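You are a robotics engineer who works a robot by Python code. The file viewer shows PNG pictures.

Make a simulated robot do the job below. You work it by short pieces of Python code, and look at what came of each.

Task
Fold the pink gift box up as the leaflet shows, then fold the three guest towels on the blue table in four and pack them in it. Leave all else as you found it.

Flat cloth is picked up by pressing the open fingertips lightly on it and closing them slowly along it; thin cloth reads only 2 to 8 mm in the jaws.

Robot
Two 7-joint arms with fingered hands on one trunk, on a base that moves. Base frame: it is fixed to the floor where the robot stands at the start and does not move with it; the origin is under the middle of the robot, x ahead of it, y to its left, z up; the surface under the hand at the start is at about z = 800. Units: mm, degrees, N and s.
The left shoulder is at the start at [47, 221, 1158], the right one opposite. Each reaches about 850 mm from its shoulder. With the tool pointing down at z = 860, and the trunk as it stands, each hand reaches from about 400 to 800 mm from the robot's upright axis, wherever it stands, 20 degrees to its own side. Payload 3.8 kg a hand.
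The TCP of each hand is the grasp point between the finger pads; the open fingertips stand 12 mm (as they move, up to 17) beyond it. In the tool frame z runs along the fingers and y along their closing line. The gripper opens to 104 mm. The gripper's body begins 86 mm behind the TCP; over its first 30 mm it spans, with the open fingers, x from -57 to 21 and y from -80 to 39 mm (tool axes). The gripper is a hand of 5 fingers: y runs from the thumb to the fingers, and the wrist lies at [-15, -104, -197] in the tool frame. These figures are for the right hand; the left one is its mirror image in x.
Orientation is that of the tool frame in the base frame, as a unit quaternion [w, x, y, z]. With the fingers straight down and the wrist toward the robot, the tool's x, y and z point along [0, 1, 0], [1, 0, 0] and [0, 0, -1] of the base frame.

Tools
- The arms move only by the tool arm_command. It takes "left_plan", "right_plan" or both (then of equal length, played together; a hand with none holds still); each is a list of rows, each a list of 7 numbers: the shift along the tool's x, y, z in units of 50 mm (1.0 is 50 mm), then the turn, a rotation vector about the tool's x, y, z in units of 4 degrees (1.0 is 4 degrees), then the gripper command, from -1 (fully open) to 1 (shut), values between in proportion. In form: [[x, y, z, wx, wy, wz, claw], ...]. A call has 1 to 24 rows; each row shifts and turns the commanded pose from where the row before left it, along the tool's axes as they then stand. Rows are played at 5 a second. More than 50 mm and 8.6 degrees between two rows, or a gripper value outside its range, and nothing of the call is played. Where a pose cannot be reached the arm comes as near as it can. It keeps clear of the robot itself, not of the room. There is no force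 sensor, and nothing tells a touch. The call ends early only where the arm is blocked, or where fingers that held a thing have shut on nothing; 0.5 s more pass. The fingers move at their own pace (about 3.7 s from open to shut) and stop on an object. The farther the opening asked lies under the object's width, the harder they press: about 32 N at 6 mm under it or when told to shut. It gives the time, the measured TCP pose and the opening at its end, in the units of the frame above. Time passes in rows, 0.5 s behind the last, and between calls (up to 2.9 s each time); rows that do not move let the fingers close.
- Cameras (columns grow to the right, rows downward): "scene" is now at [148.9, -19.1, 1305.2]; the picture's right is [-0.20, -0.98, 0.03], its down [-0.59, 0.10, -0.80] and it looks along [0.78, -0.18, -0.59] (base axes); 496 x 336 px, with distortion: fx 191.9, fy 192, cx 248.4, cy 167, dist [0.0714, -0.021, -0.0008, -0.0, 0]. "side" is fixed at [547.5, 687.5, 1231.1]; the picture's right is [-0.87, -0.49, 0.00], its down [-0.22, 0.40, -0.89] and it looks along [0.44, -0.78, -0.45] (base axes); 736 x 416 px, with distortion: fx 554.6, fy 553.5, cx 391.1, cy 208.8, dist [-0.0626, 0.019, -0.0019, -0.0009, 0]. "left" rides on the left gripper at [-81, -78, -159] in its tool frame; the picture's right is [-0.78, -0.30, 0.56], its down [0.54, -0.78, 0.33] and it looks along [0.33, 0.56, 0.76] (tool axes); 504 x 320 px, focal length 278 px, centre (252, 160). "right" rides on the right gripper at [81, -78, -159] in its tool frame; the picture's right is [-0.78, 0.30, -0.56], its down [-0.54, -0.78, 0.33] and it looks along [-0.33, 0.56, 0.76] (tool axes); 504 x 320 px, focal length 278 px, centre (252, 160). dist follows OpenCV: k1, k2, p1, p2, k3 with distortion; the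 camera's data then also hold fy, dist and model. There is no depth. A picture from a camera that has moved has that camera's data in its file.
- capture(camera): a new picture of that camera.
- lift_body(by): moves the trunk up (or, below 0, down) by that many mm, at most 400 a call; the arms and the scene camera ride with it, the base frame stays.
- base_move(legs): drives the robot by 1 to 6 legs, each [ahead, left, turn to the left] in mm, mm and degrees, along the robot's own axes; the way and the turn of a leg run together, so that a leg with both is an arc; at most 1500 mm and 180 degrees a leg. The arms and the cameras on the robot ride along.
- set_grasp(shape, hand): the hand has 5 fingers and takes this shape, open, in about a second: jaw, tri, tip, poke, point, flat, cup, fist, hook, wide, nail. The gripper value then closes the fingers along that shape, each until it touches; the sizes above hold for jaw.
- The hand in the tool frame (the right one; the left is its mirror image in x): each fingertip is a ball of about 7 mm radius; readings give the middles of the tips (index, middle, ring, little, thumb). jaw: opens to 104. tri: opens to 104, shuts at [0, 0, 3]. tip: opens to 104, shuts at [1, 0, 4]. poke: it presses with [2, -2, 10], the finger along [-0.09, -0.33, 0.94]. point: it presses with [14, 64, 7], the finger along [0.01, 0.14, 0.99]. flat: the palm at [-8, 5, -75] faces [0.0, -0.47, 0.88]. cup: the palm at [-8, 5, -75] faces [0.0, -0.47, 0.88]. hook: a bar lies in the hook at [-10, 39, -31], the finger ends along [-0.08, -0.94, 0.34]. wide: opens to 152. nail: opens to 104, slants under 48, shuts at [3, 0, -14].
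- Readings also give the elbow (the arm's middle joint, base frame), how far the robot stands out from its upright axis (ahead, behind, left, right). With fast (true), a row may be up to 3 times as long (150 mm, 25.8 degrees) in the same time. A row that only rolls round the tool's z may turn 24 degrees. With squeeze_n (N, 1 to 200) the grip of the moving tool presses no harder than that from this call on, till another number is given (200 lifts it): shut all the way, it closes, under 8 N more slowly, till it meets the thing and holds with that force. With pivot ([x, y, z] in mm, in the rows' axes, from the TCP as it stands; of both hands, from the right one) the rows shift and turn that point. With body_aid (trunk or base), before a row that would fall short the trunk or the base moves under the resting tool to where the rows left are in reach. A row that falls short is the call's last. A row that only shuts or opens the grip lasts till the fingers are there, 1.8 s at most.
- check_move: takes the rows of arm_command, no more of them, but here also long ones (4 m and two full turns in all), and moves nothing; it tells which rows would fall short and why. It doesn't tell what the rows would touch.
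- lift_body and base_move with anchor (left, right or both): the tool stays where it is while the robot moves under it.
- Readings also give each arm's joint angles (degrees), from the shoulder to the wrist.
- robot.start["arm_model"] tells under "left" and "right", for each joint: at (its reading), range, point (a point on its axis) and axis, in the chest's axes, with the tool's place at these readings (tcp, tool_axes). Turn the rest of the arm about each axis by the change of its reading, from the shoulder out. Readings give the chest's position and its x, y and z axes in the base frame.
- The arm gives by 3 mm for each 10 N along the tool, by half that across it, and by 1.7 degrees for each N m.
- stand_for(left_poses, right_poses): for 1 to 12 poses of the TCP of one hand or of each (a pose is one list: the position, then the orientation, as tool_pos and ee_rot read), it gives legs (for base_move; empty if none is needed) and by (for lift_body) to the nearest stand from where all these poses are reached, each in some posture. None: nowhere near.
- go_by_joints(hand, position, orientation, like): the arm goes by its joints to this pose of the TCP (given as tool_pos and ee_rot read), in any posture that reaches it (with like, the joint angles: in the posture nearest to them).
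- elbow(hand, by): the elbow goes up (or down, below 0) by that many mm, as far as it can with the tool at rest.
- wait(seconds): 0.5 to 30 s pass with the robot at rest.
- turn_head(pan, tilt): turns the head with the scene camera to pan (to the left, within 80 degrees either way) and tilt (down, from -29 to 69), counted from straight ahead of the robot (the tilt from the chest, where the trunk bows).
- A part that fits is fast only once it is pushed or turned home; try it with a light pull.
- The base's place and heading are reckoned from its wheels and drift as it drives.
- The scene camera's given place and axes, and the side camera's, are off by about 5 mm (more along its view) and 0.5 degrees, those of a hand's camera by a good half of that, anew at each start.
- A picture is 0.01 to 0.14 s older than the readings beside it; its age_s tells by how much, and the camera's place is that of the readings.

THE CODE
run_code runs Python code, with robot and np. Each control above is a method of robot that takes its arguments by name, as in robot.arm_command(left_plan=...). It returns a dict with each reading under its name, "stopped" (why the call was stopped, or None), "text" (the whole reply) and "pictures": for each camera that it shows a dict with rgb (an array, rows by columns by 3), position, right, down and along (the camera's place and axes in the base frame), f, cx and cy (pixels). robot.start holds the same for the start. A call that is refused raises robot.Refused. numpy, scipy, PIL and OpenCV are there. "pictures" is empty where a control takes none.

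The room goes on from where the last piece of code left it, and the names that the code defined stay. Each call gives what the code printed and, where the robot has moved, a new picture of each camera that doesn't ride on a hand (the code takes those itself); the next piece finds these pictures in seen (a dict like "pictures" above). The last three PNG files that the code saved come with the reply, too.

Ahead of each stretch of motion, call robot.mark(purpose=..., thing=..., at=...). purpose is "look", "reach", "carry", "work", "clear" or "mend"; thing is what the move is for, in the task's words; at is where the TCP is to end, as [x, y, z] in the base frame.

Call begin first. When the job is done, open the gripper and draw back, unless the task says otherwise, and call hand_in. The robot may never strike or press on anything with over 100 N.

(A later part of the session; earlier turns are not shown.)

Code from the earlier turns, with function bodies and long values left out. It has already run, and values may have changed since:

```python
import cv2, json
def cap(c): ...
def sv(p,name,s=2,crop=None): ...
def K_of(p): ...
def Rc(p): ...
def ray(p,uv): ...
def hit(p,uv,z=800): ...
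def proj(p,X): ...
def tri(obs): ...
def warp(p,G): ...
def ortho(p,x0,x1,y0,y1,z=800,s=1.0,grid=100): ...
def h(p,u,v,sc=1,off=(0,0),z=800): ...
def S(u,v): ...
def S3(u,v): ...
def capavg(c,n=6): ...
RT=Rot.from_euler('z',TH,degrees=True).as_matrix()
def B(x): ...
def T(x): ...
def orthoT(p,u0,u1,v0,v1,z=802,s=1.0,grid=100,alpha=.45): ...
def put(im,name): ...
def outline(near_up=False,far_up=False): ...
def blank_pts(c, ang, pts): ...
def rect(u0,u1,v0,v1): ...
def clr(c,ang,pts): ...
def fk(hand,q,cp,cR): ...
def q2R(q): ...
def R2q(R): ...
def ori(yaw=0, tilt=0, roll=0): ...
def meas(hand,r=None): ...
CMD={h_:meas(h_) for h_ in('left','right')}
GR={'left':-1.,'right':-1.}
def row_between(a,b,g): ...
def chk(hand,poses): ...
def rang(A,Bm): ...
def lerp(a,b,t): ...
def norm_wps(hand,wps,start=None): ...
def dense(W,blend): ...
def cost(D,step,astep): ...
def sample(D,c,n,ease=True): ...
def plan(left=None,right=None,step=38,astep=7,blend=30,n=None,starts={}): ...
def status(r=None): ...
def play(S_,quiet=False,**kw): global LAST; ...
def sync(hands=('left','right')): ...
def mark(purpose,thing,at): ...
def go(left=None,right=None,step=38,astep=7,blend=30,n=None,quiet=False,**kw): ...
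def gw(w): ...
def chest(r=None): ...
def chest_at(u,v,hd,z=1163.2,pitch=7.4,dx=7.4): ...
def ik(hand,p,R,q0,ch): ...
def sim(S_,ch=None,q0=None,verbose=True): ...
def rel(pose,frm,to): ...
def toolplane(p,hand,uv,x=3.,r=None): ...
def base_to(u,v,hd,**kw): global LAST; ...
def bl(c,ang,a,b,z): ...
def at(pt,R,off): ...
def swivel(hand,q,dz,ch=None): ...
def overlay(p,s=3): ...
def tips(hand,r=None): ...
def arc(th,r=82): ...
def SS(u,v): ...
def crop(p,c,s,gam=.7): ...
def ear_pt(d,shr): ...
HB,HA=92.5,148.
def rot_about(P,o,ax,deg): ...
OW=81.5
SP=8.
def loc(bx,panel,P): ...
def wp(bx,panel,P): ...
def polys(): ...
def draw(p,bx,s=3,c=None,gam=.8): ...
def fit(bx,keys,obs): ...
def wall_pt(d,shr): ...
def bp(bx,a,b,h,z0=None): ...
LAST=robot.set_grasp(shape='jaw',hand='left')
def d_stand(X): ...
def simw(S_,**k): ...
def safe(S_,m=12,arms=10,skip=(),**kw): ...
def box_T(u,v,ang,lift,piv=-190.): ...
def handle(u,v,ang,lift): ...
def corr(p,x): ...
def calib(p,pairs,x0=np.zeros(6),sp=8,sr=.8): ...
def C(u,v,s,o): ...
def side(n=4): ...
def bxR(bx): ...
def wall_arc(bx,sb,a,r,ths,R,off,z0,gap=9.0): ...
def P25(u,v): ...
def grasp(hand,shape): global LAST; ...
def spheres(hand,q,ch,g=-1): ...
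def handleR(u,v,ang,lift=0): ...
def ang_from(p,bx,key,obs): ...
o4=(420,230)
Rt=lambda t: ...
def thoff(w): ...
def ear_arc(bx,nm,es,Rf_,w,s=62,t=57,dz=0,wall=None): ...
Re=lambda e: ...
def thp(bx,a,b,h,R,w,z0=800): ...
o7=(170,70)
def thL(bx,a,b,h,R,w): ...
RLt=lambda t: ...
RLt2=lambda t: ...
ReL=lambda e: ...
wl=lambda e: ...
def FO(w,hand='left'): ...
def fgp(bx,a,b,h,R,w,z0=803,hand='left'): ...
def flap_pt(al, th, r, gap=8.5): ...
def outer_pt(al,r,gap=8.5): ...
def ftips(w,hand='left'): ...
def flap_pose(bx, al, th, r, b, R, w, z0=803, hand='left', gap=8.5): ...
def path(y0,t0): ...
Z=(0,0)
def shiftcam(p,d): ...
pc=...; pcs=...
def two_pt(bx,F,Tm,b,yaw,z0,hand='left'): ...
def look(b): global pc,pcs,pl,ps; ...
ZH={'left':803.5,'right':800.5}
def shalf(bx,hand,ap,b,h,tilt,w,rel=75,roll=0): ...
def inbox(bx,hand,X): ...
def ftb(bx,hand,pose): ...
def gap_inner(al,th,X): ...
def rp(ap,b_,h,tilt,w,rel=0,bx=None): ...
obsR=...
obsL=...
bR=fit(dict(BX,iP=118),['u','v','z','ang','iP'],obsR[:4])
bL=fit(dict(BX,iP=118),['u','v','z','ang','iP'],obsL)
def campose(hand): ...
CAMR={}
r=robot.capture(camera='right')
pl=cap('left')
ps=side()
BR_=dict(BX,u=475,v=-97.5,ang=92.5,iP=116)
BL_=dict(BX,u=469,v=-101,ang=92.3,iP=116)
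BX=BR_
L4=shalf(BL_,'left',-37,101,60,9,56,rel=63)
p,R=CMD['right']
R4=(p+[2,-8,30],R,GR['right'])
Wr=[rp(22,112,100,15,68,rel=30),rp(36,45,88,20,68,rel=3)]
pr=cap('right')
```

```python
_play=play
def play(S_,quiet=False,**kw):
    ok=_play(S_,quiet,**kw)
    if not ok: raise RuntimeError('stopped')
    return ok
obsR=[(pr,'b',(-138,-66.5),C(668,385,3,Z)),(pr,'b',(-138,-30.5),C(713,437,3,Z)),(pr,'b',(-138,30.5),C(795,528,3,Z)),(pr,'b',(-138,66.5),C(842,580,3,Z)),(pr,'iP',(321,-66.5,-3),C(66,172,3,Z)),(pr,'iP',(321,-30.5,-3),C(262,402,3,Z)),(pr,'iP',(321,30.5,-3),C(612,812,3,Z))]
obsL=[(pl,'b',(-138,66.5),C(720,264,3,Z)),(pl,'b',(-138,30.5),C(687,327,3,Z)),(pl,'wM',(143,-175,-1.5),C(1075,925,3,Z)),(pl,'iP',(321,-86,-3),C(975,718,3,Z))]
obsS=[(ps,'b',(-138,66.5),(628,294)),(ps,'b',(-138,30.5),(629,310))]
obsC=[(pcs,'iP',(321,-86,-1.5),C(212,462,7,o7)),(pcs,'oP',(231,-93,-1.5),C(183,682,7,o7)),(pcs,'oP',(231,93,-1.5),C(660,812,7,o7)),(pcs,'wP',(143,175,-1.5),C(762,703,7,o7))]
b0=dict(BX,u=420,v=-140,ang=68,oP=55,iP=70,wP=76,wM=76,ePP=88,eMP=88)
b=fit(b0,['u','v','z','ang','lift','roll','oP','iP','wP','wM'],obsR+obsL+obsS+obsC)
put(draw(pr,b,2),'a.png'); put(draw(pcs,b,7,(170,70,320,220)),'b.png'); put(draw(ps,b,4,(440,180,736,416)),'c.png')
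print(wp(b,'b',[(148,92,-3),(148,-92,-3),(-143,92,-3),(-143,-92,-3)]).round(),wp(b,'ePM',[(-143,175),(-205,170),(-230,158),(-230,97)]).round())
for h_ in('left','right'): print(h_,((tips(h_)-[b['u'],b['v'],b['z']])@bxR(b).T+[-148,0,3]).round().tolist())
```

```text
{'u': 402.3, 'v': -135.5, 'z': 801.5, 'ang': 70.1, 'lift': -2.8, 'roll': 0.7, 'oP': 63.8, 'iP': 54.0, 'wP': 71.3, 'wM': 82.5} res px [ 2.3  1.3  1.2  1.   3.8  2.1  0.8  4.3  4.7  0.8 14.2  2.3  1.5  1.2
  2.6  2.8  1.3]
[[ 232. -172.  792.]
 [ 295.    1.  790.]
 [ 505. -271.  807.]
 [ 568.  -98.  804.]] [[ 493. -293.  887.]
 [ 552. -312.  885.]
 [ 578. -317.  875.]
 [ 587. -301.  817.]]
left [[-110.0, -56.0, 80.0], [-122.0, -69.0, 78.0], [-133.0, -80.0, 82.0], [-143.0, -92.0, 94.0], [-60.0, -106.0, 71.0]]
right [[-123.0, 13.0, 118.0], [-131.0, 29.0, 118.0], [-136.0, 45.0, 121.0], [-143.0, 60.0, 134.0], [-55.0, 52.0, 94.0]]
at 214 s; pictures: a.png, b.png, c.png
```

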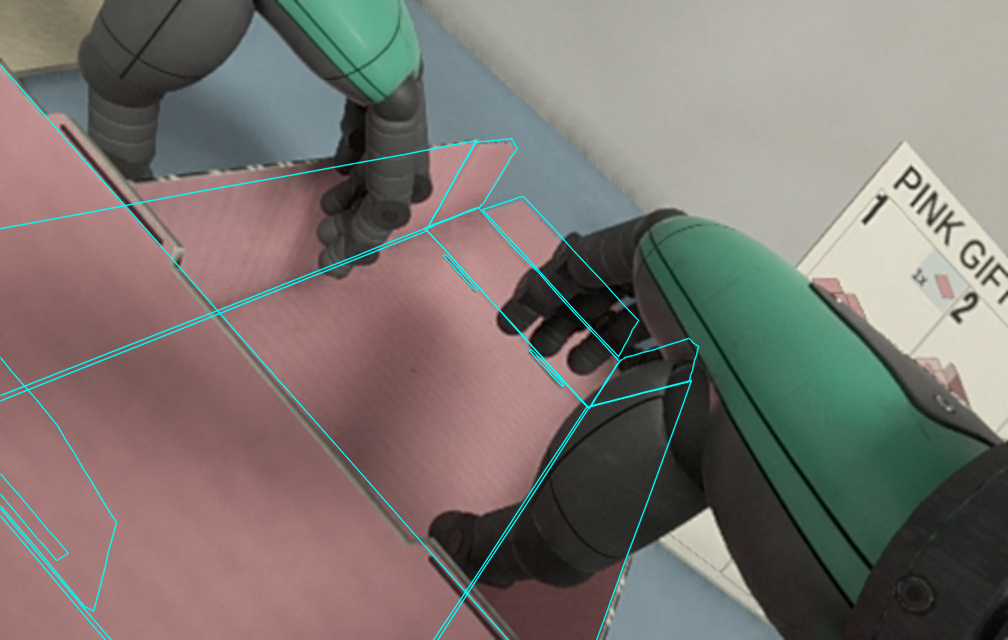

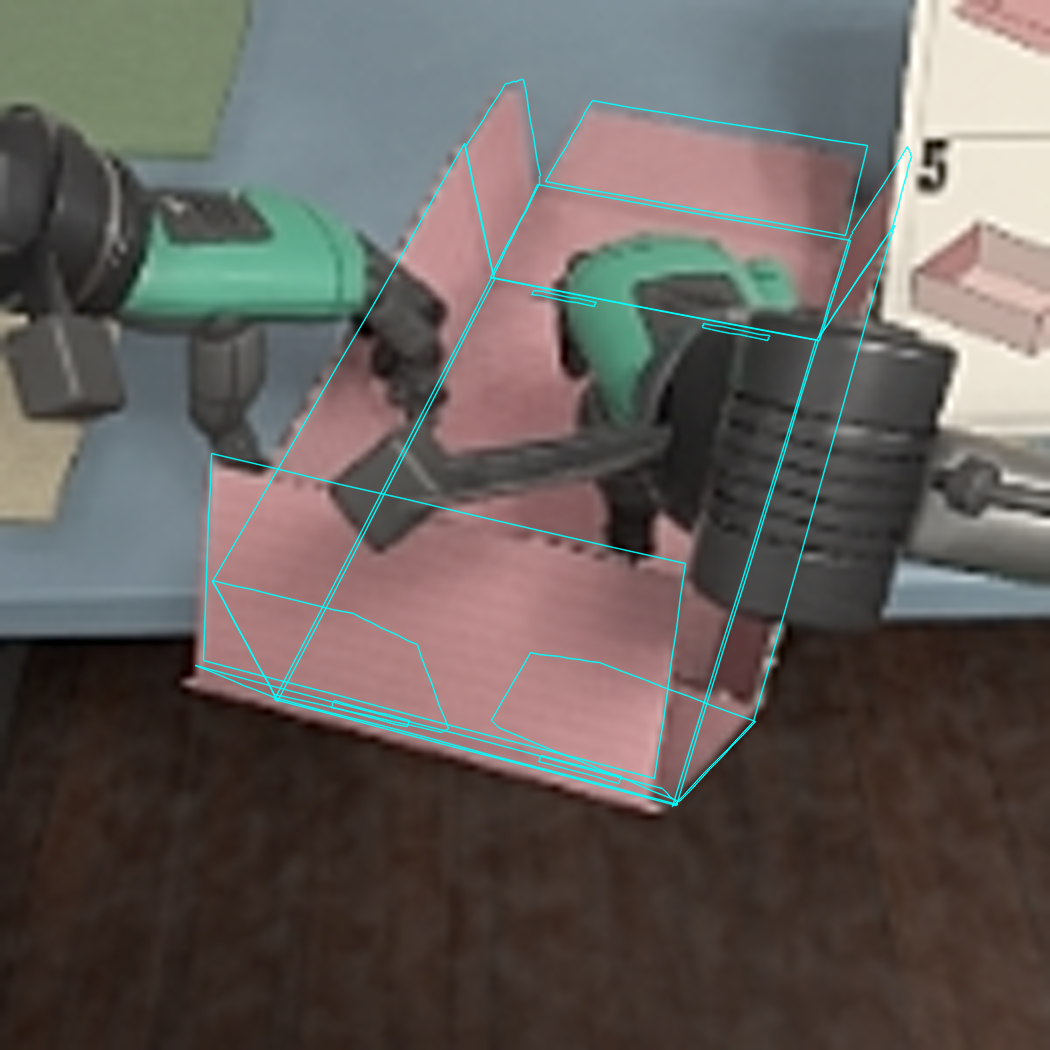

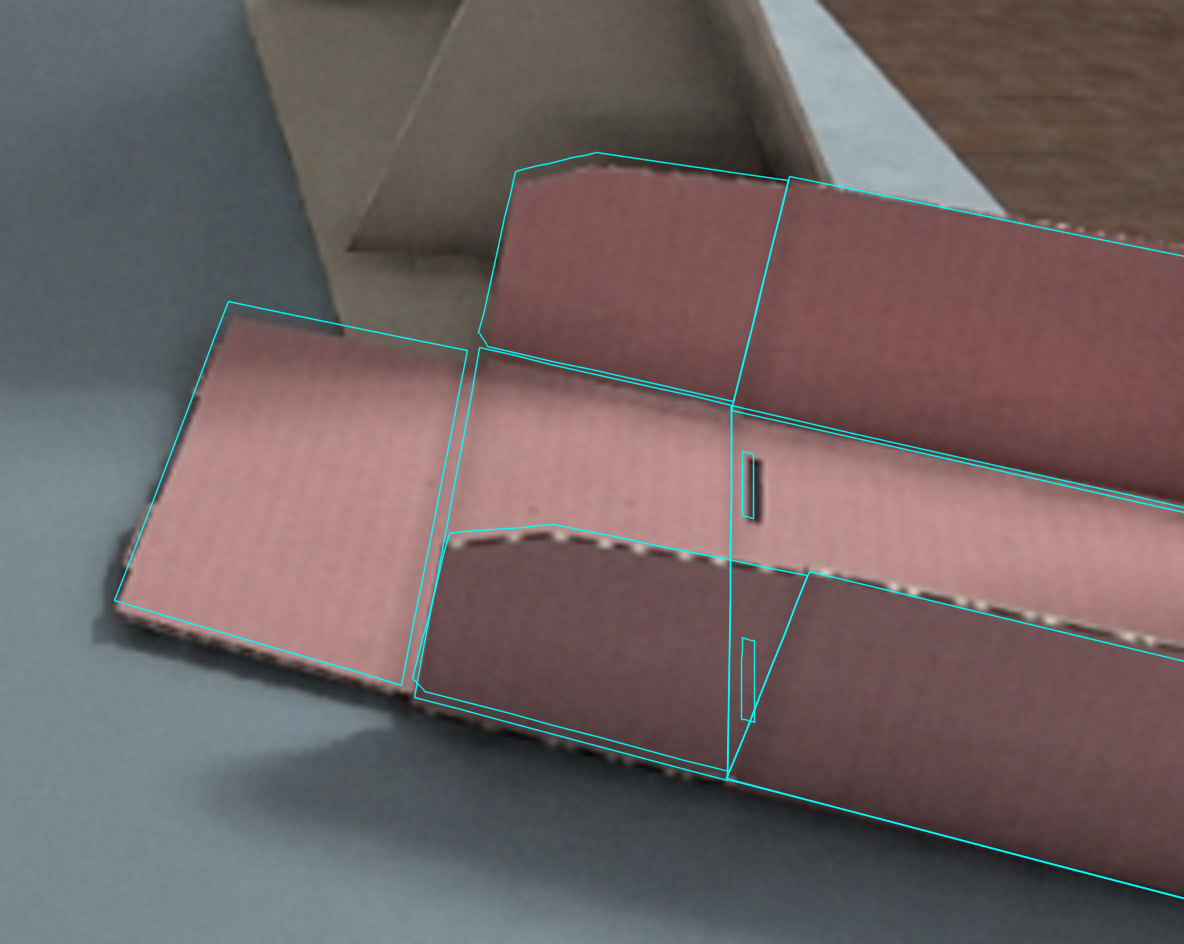

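```python
BX=dict(b,lift=0,roll=0,z=803.5); ea=bxR(BX)[0]
p,R=CMD['right']
Wr=[(p-ea*18+[0,0,25],R),(p-ea*18+[0,0,100],R),(np.array([215,-215,1015.]),ori(8,45),gw(72))]
t=chk('right',Wr).split('\n')[0]; print(t)
assert 'every' in t
mark('mend','pink gift box',Wr[-1][0])
safe(plan(right=Wr,step=38,blend=25),arms=5)
mark('mend','pink gift box',CMD['left'][0])
base_to(-80,-95,0,anchor='left')
look(BX); put(draw(ps,BX,4,(440,180,736,416)),'b.png')
```

```text
right hand would fall short: row 3 (row 3: joint 4 at its end (1 is at the shoulder); short by 61.0 mm and 10.0 degrees; the last pose is in reach with the trunk moved by 100.0 mm; with body_aid the robot looks for a place from which the rows are in reach)
Traceback (most recent call last):
  File "code110", line 5, in <module>
    assert 'every' in t
           ^^^^^^^^^^^^
AssertionError
at 214 s; pictures: scene, side
```

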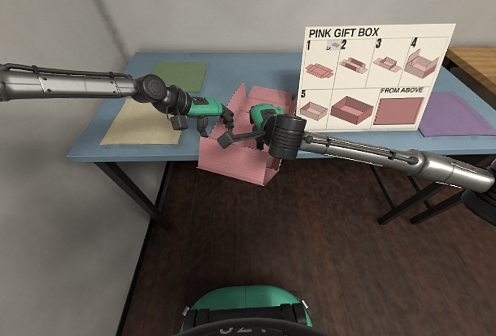

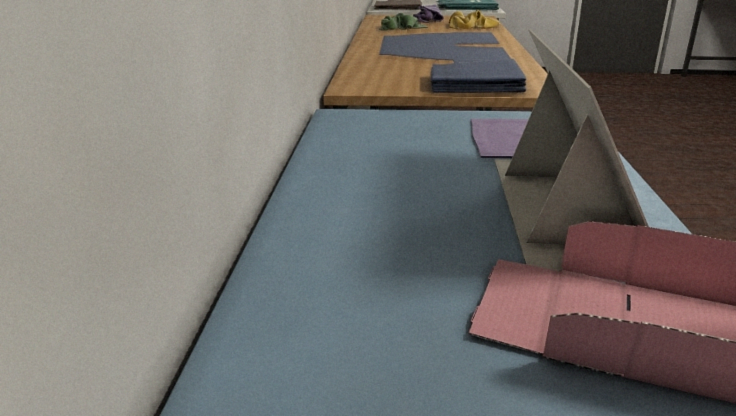

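```python
Wr=[(p-ea*18+[0,0,25],R),(p-ea*18+[0,-10,95],R),(np.array([325,-215,1005.]),ori(8,35),gw(72))]
t=chk('right',Wr).split('\n')[0]; print(t)
assert 'every' in t
mark('mend','pink gift box',Wr[-1][0])
safe(plan(right=Wr,step=38,blend=25),arms=5)
mark('mend','pink gift box',CMD['left'][0])
base_to(-90,-95,0,anchor='left')
look(BX); put(draw(ps,BX,4,(440,180,736,416)),'b.png')
```

```text
every row is in reach
{}
NOTE ["right joints allow a turn about the tool's z of: [60.0, -250.0]"]
left tcp [371.  -34.7 873.5] err [-0.1  0.2  0.3] 0.0 w 57.3 elb [  90.  285. 1187.] q [108, 38, -122, 88, 128, -22, -37]
right tcp [ 324.1 -214.4 1005.3] err [-0.9  0.6  0.3] 0.3 w 71.4 elb [  -7. -557. 1082.] q [67, 60, -69, 134, 8, -66, 75]
leg [111.1  -0.3] 0.2
base [-90.4 -94.6   0. ] 0.1 None [580.0, 370.0, 460.0, 530.0]
left tcp [370.1 -36.2 873.5] err [0. 0. 0.] 0.0 w 55.5 elb [ 173.  290. 1267.] q [130, 37, -148, 116, 97, -2, 4]
right tcp [ 434.8 -214.4 1005.3] err [0. 0. 0.] 0.0 w 71.4 elb [ 104. -556. 1082.] q [67, 60, -69, 134, 8, -66, 75]
[[-106.  -55.   72.]
 [-118.  -68.   71.]
 [-128.  -79.   75.]
 [-138.  -91.   88.]
 [ -58. -105.   62.]]
at 219 s; pictures: scene, side, a.png, c.png, b.png
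```

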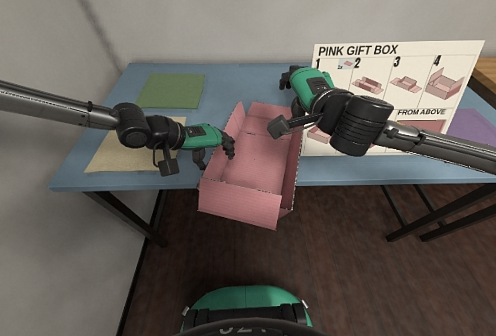

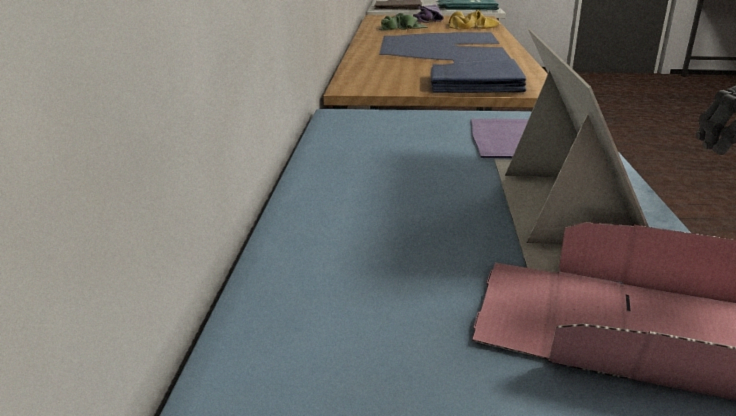

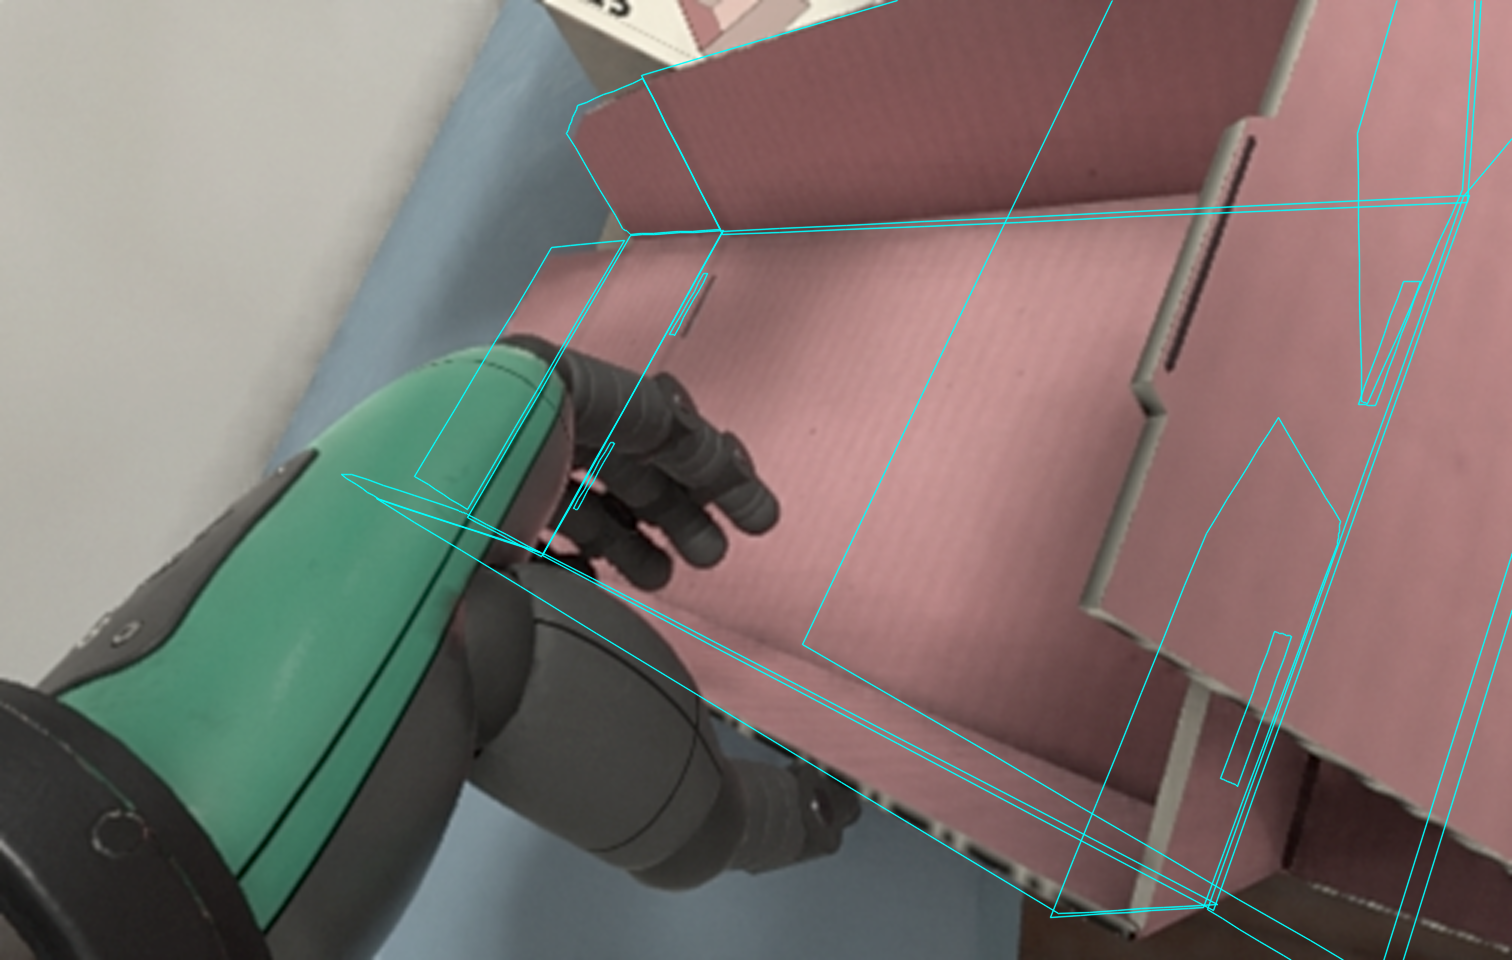

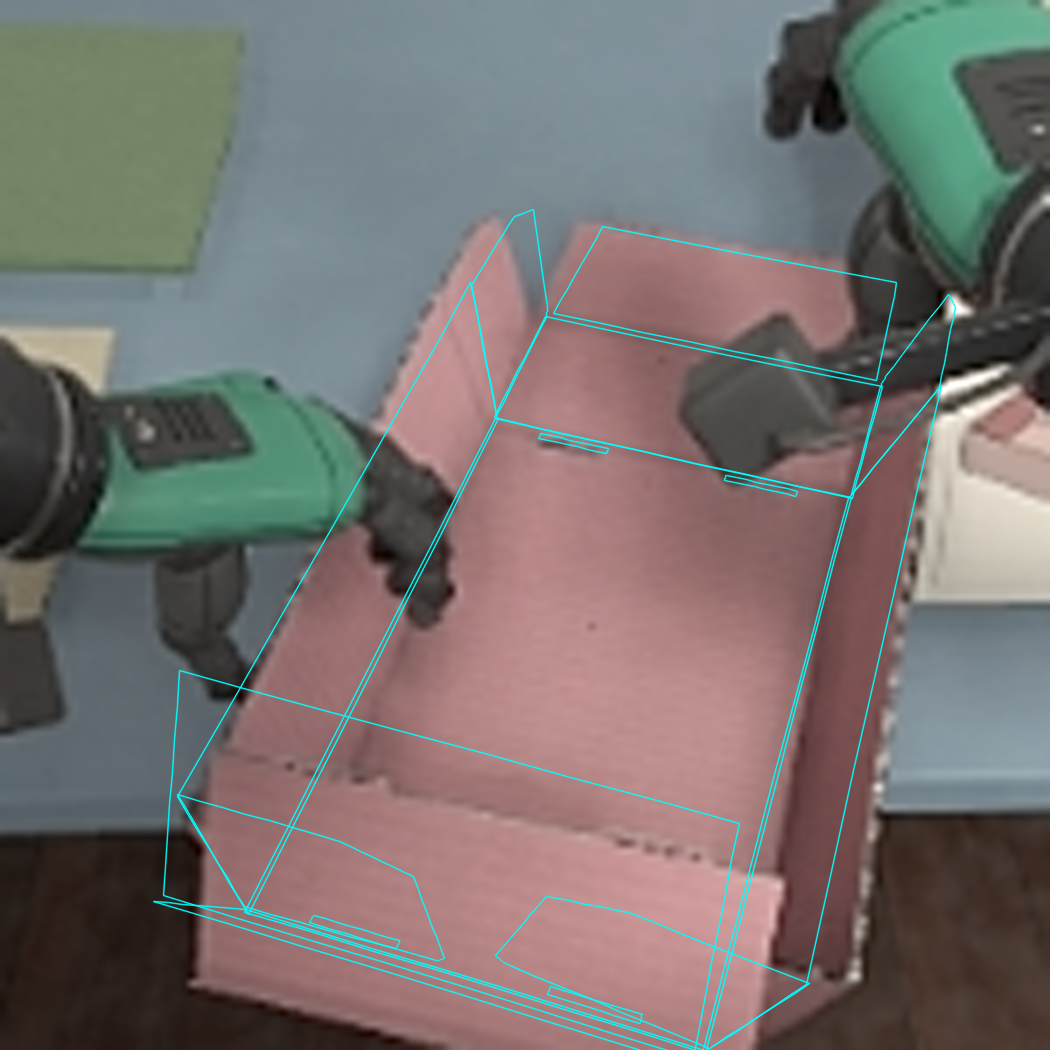

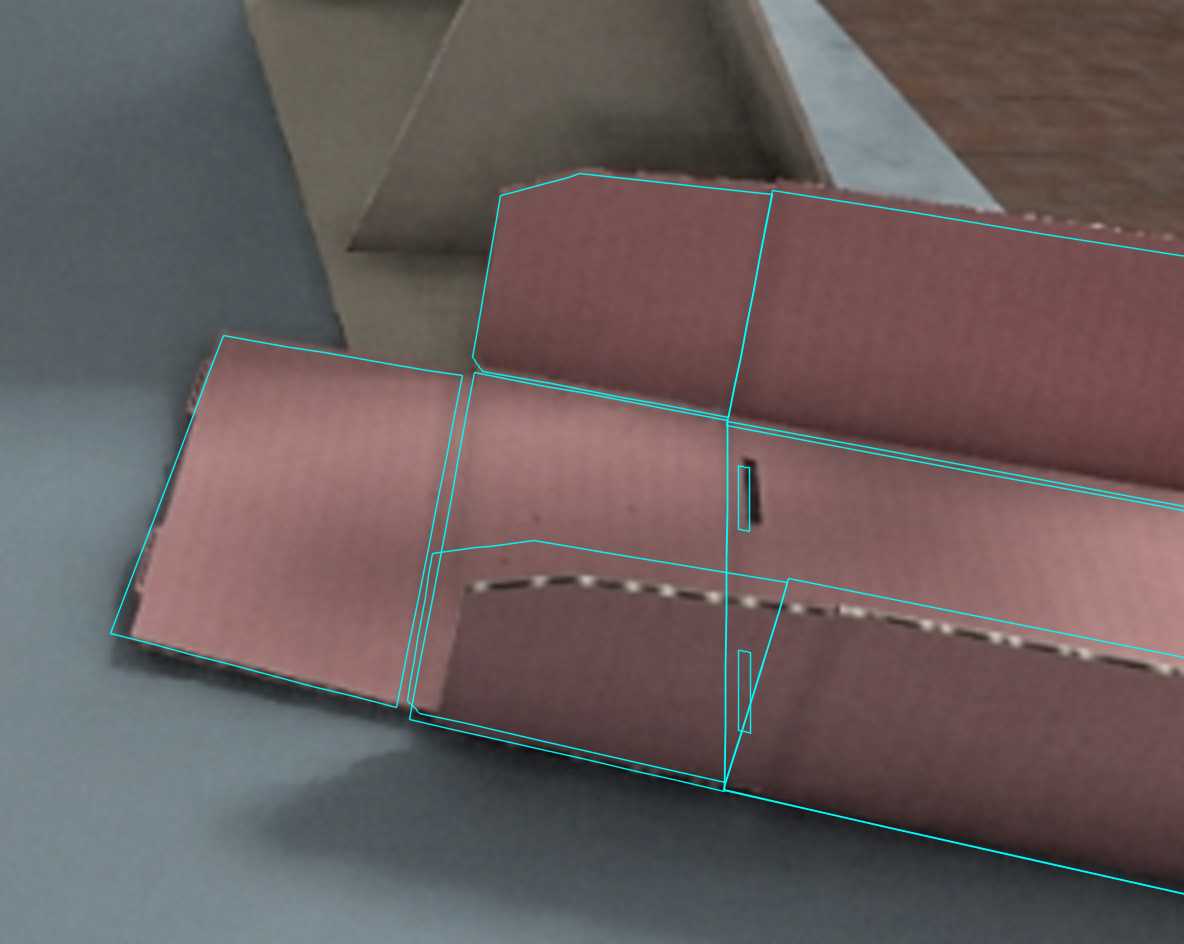

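```python
print(Z,o4,o7,HA,HB,OW,SP)
b0=dict(BX,u=400,v=-140,ang=73,wM=73,wP=73,oP=52,iP=57)
look(b0)
put(draw(ps,b0,3,(330,130,736,416)),'b.png')
status()
```

```text
(0, 0) (420, 230) (170, 70) 148.0 92.5 81.5 8.0
[[-110.  -62.   72.]
 [-123.  -75.   71.]
 [-133.  -85.   75.]
 [-144.  -96.   88.]
 [ -64. -114.   62.]]
left tcp [370.1 -36.2 873.5] err [0. 0. 0.] 0.0 w 55.5 elb [ 173.  290. 1267.] q [130, 37, -148, 116, 97, -2, 4]
right tcp [ 434.8 -214.4 1005.3] err [0. 0. 0.] 0.0 w 71.4 elb [ 104. -556. 1082.] q [67, 60, -69, 134, 8, -66, 75]
at 219 s; pictures: a.png, c.png, b.png
```

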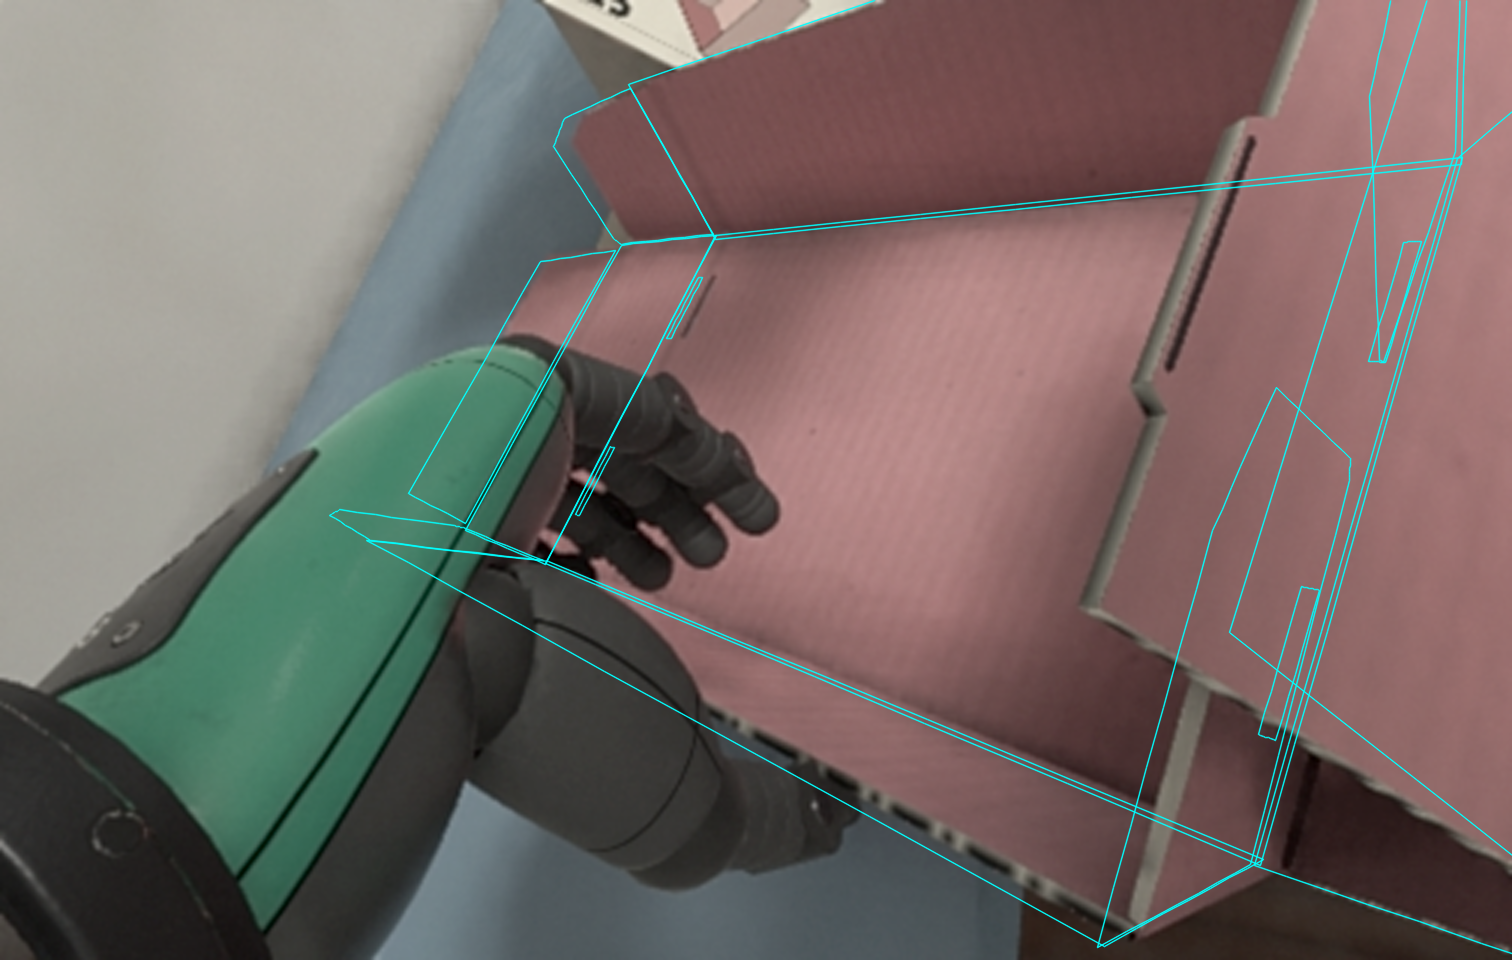

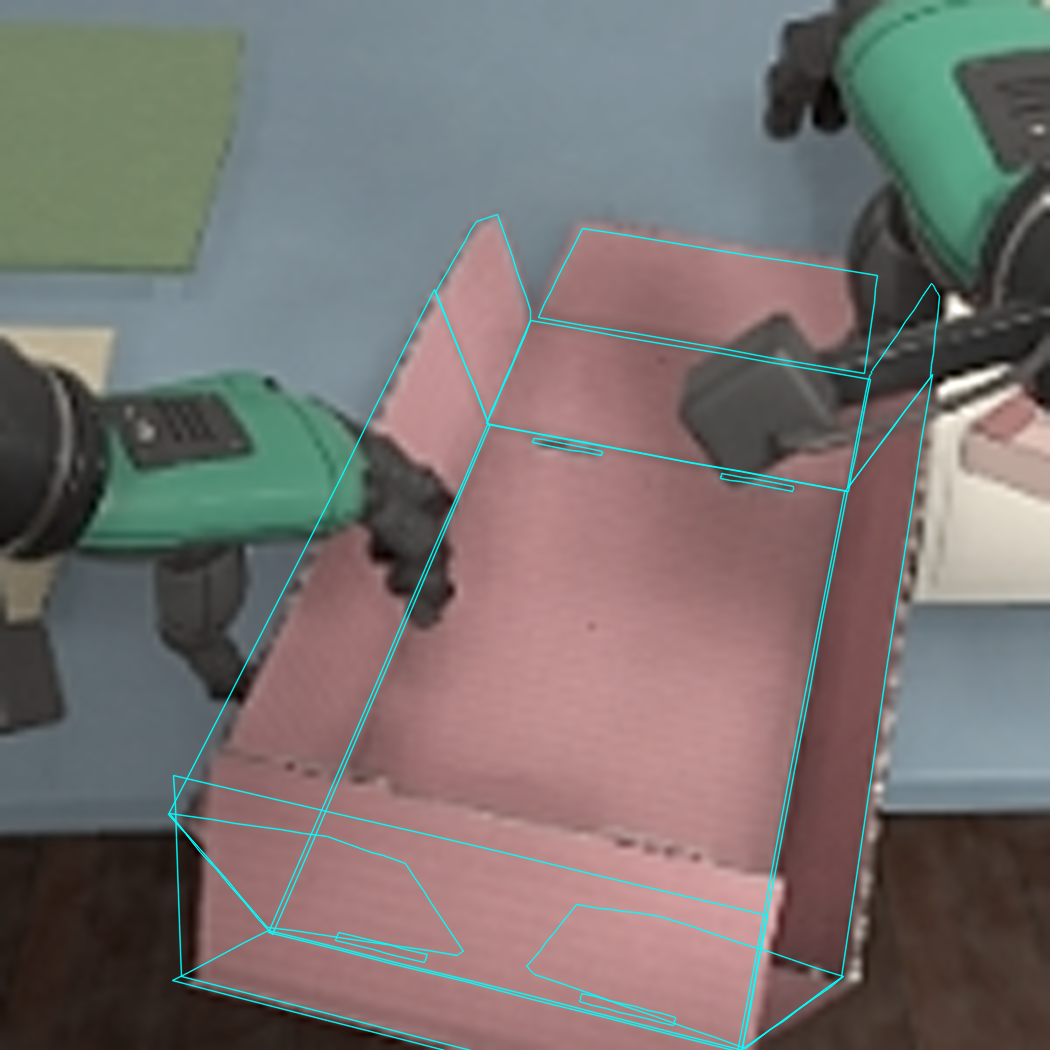

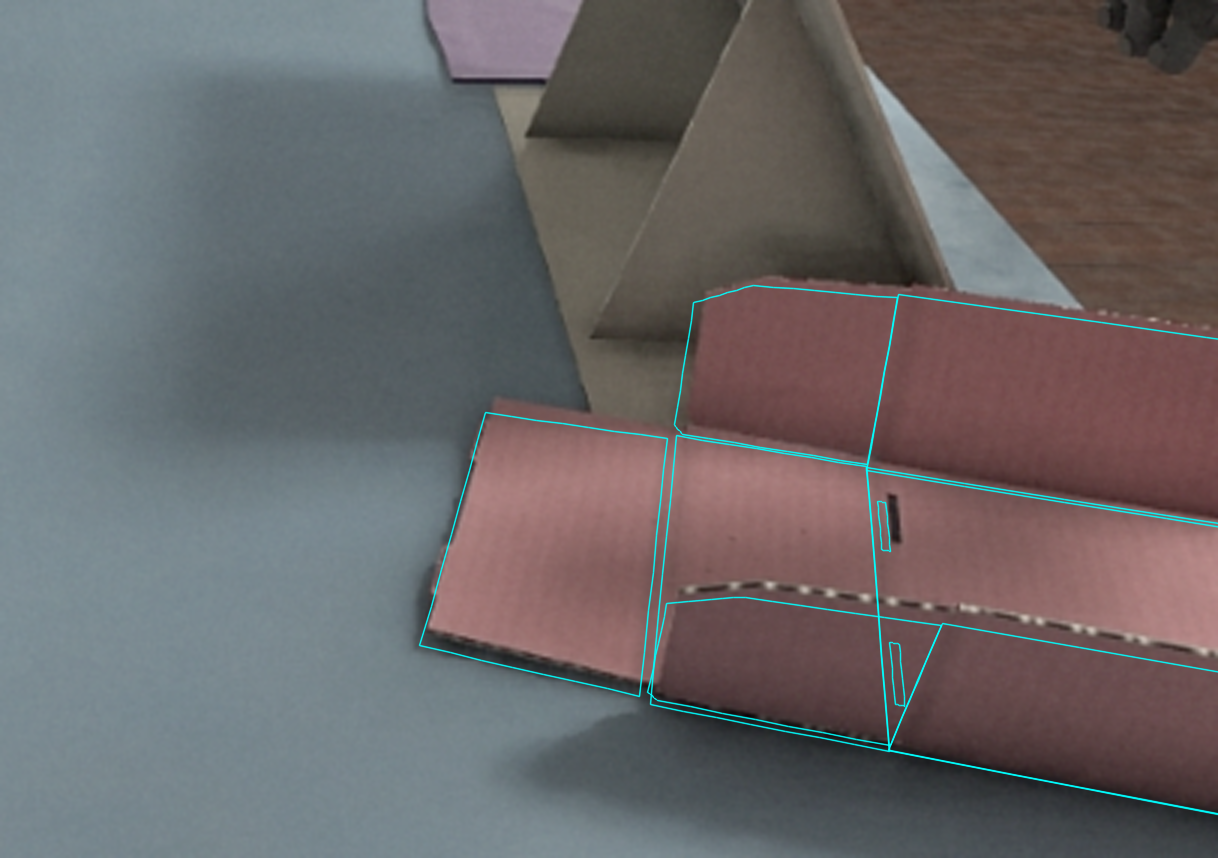

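```python
oS=(330,130)
obs=[(pl,'wM',(143.5,-175),C(1137,937,3,Z)),(pl,'b',(-138,66.5),C(714,276,3,Z)),(pl,'b',(-138,30.5),C(683,335,3,Z)),
(pl,'iP',(321,-86),C(1090,608,3,Z)),(pl,'iP',(321,-66.5),C(1160,415,3,Z)),
(pcs,'wP',(143.5,175),C(855,975,7,o7)),(pcs,'iP',(321,-86),C(215,750,7,o7)),(pcs,'iP',(321,86),C(783,880,7,o7)),(pcs,'b',(-317,-86),C(585,222,7,o7)),
(ps,'b',(-138,66.5),C(892,495,3,oS)),(ps,'b',(-138,30.5),C(897,542,3,oS)),(ps,'b',(-317,86),C(495,400,3,oS)),(ps,'b',(-317,-86),C(430,628,3,oS))]
b1=fit(b0,['u','v','ang','wM','wP','oP','iP'],obs)
put(draw(pl,b1,3),'a.png')
put(np.ascontiguousarray(cv2.resize(pc['rgb'],None,fx=3,fy=3,interpolation=cv2.INTER_CUBIC)),'c.png')
put(np.ascontiguousarray(cv2.resize(ps['rgb'],None,fx=2,fy=2,interpolation=cv2.INTER_CUBIC)),'b.png')
print(inbox(b1,'left',tips('left')).round(1))
```

```text
{'u': 397.9, 'v': -142.4, 'ang': 72.6, 'wM': 71.0, 'wP': 71.4, 'oP': 50.6, 'iP': 70.1} res px [20.   2.   1.5  2.   0.7  0.1  1.5  1.8  1.7  1.9  2.2  3.3  4.1]
[[-110.9  -64.7   72.1]
 [-123.3  -77.2   71.2]
 [-134.1  -88.    75.4]
 [-144.6  -99.1   87.7]
 [ -64.5 -116.8   61.6]]
at 219 s; pictures: a.png, c.png, b.png
```

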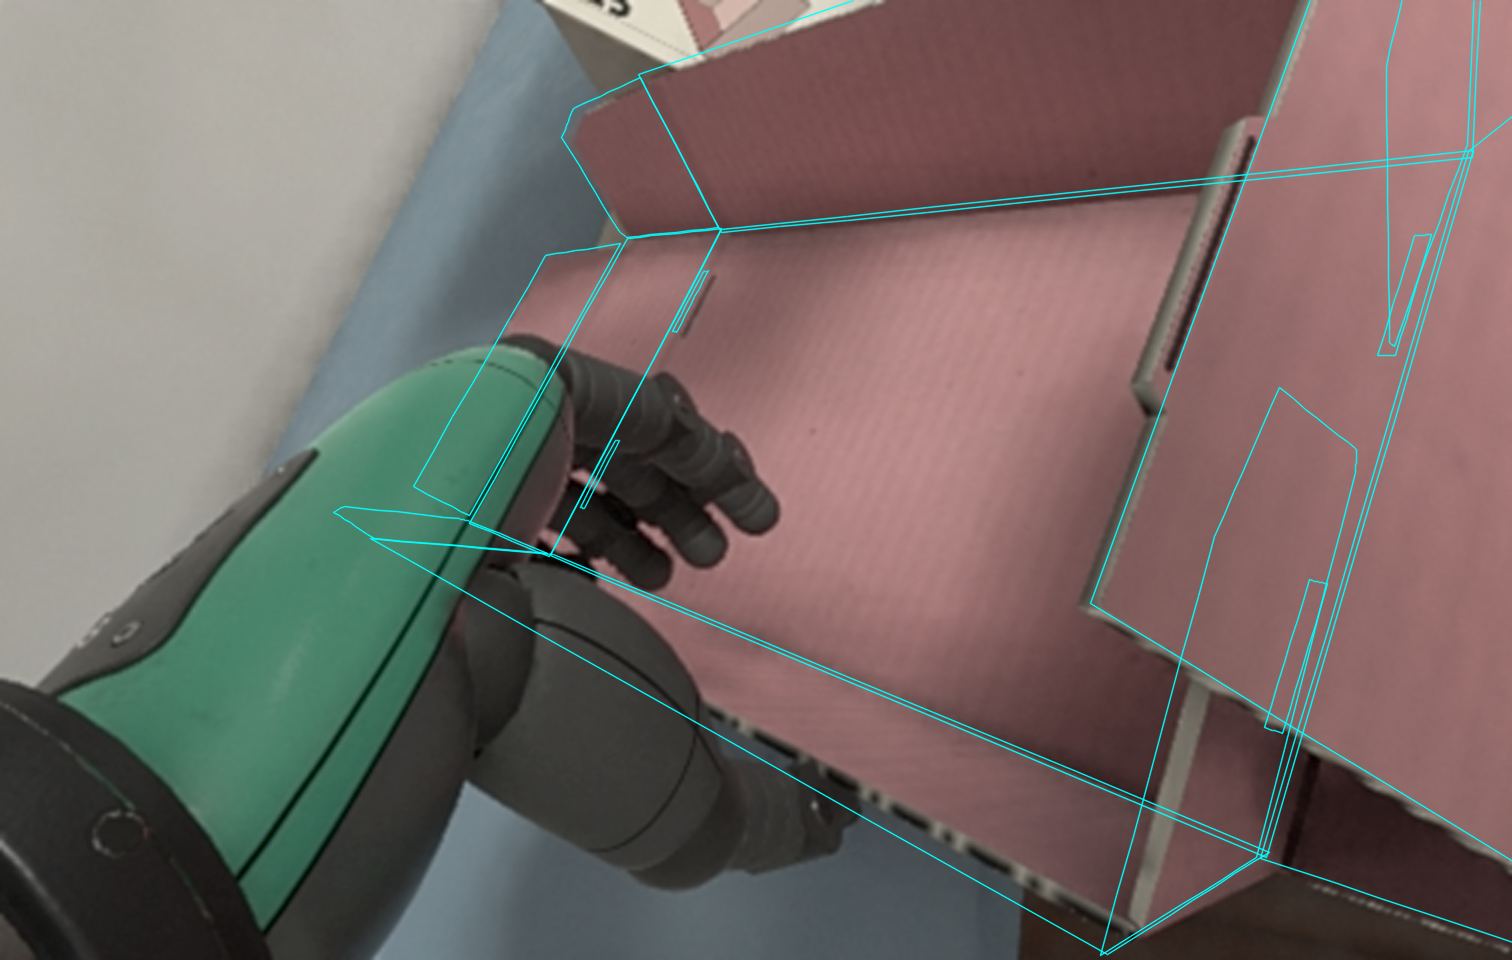

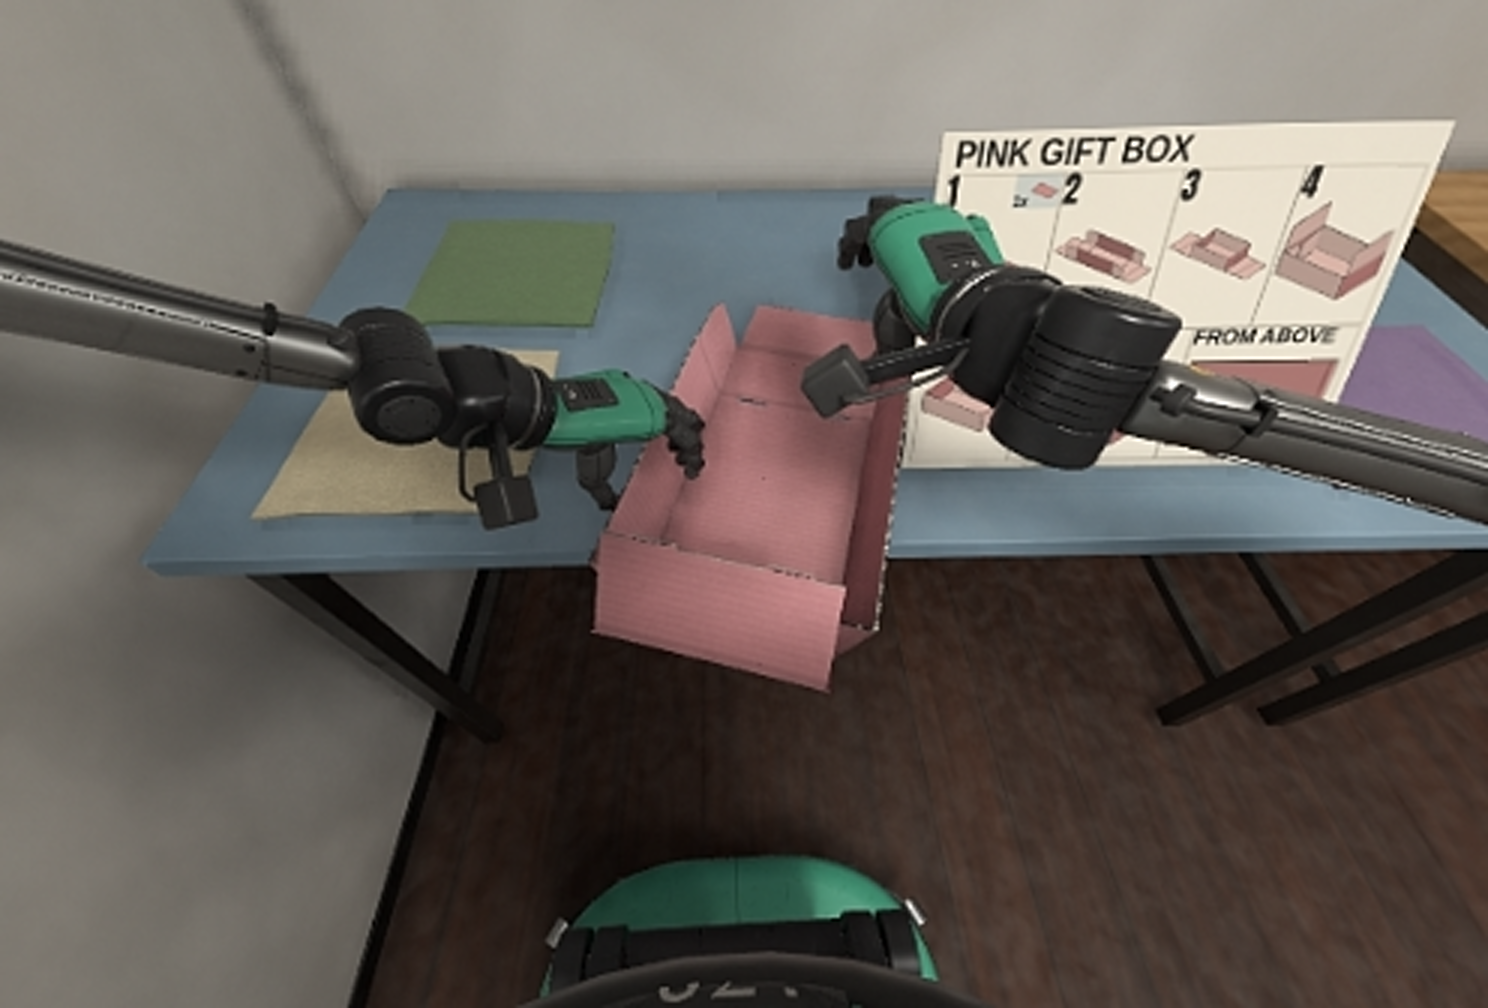

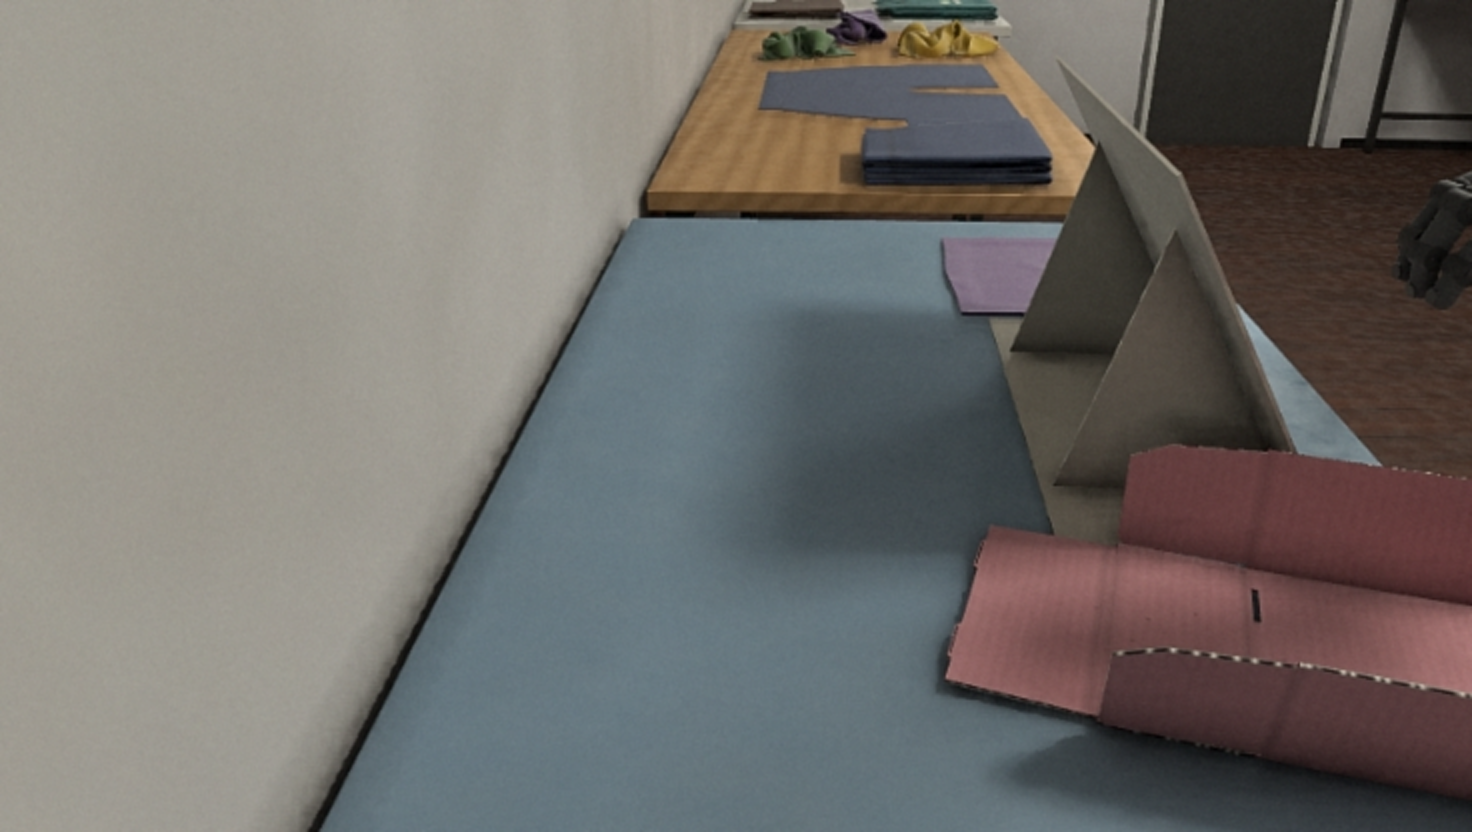

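```python
BX=dict(b1,wM=73,wP=72)
def wallpt(bx,sb,ap,r,w=None,hand='left'):
    w=np.radians(w or bx['wP' if sb>0 else 'wM']); return bp(bx,148+ap,sb*(HB+r*np.cos(w)),1.5+r*np.sin(w),ZH[hand])
Rg=ori(-101,15); pg=wallpt(BX,-1,-125,56)
pm=shalf(BX,'left',-92,126,58,12,56,rel=64)
S1=plan(left=[pm,(pg,Rg,gw(50))],step=25)
for s in S1['left']: print(ftb(BX,'left',s).round().tolist())
q=sim(S1)
BT=dict(BX,u=513,v=-105,ang=90)
pt_=wallpt(BT,-1,-125,56)
print(pg,pt_)
print(chk('left',[(pg,Rg),(pt_,ori(-90,15)),(bp(BT,148-150,0,14,803.5),ori(-90,0))]))
```

```text
[[-112.0, -63.0, 72.0], [-125.0, -75.0, 71.0], [-138.0, -86.0, 76.0], [-145.0, -100.0, 92.0], [-70.0, -119.0, 61.0]]
[[-114.0, -62.0, 72.0], [-128.0, -72.0, 71.0], [-142.0, -82.0, 76.0], [-151.0, -95.0, 92.0], [-79.0, -122.0, 60.0]]
[[-116.0, -62.0, 71.0], [-131.0, -70.0, 71.0], [-146.0, -79.0, 75.0], [-156.0, -91.0, 91.0], [-88.0, -126.0, 58.0]]
[[-118.0, -65.0, 69.0], [-134.0, -71.0, 68.0], [-149.0, -78.0, 73.0], [-161.0, -89.0, 89.0], [-98.0, -129.0, 55.0]]
[[-120.0, -69.0, 66.0], [-136.0, -73.0, 65.0], [-153.0, -78.0, 69.0], [-165.0, -88.0, 85.0], [-108.0, -134.0, 50.0]]
[[-122.0, -74.0, 62.0], [-138.0, -76.0, 61.0], [-155.0, -80.0, 65.0], [-168.0, -89.0, 81.0], [-117.0, -137.0, 46.0]]
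[[-123.0, -76.0, 60.0], [-140.0, -78.0, 59.0], [-156.0, -81.0, 64.0], [-170.0, -89.0, 79.0], [-122.0, -139.0, 44.0]]
7 rows {'left ik': (0, 6, ''), 'left stand': (209, 5, 'fing'), 'left table': (125, 6, 'knuck'), 'left wall': (84, 1, 'upper'), 'arms': (140, 1, 'fing/thumb')}
   left [  90.   40. -101.   79.  142.  -57.  -86.] elbow [ 193.  293. 1119.]
[408.50988544 -31.63123058 858.55306633] [490.           3.87281546 858.55306633]
every row is in reach
left fingertips at the last pose, as now bent (base frame): [[516.0, 111.0, 813.0], [531.0, 119.0, 813.0], [546.0, 125.0, 817.0], [560.0, 131.0, 829.0], [489.0, 177.0, 814.0]]
at 219 s; pictures: scene, side
```

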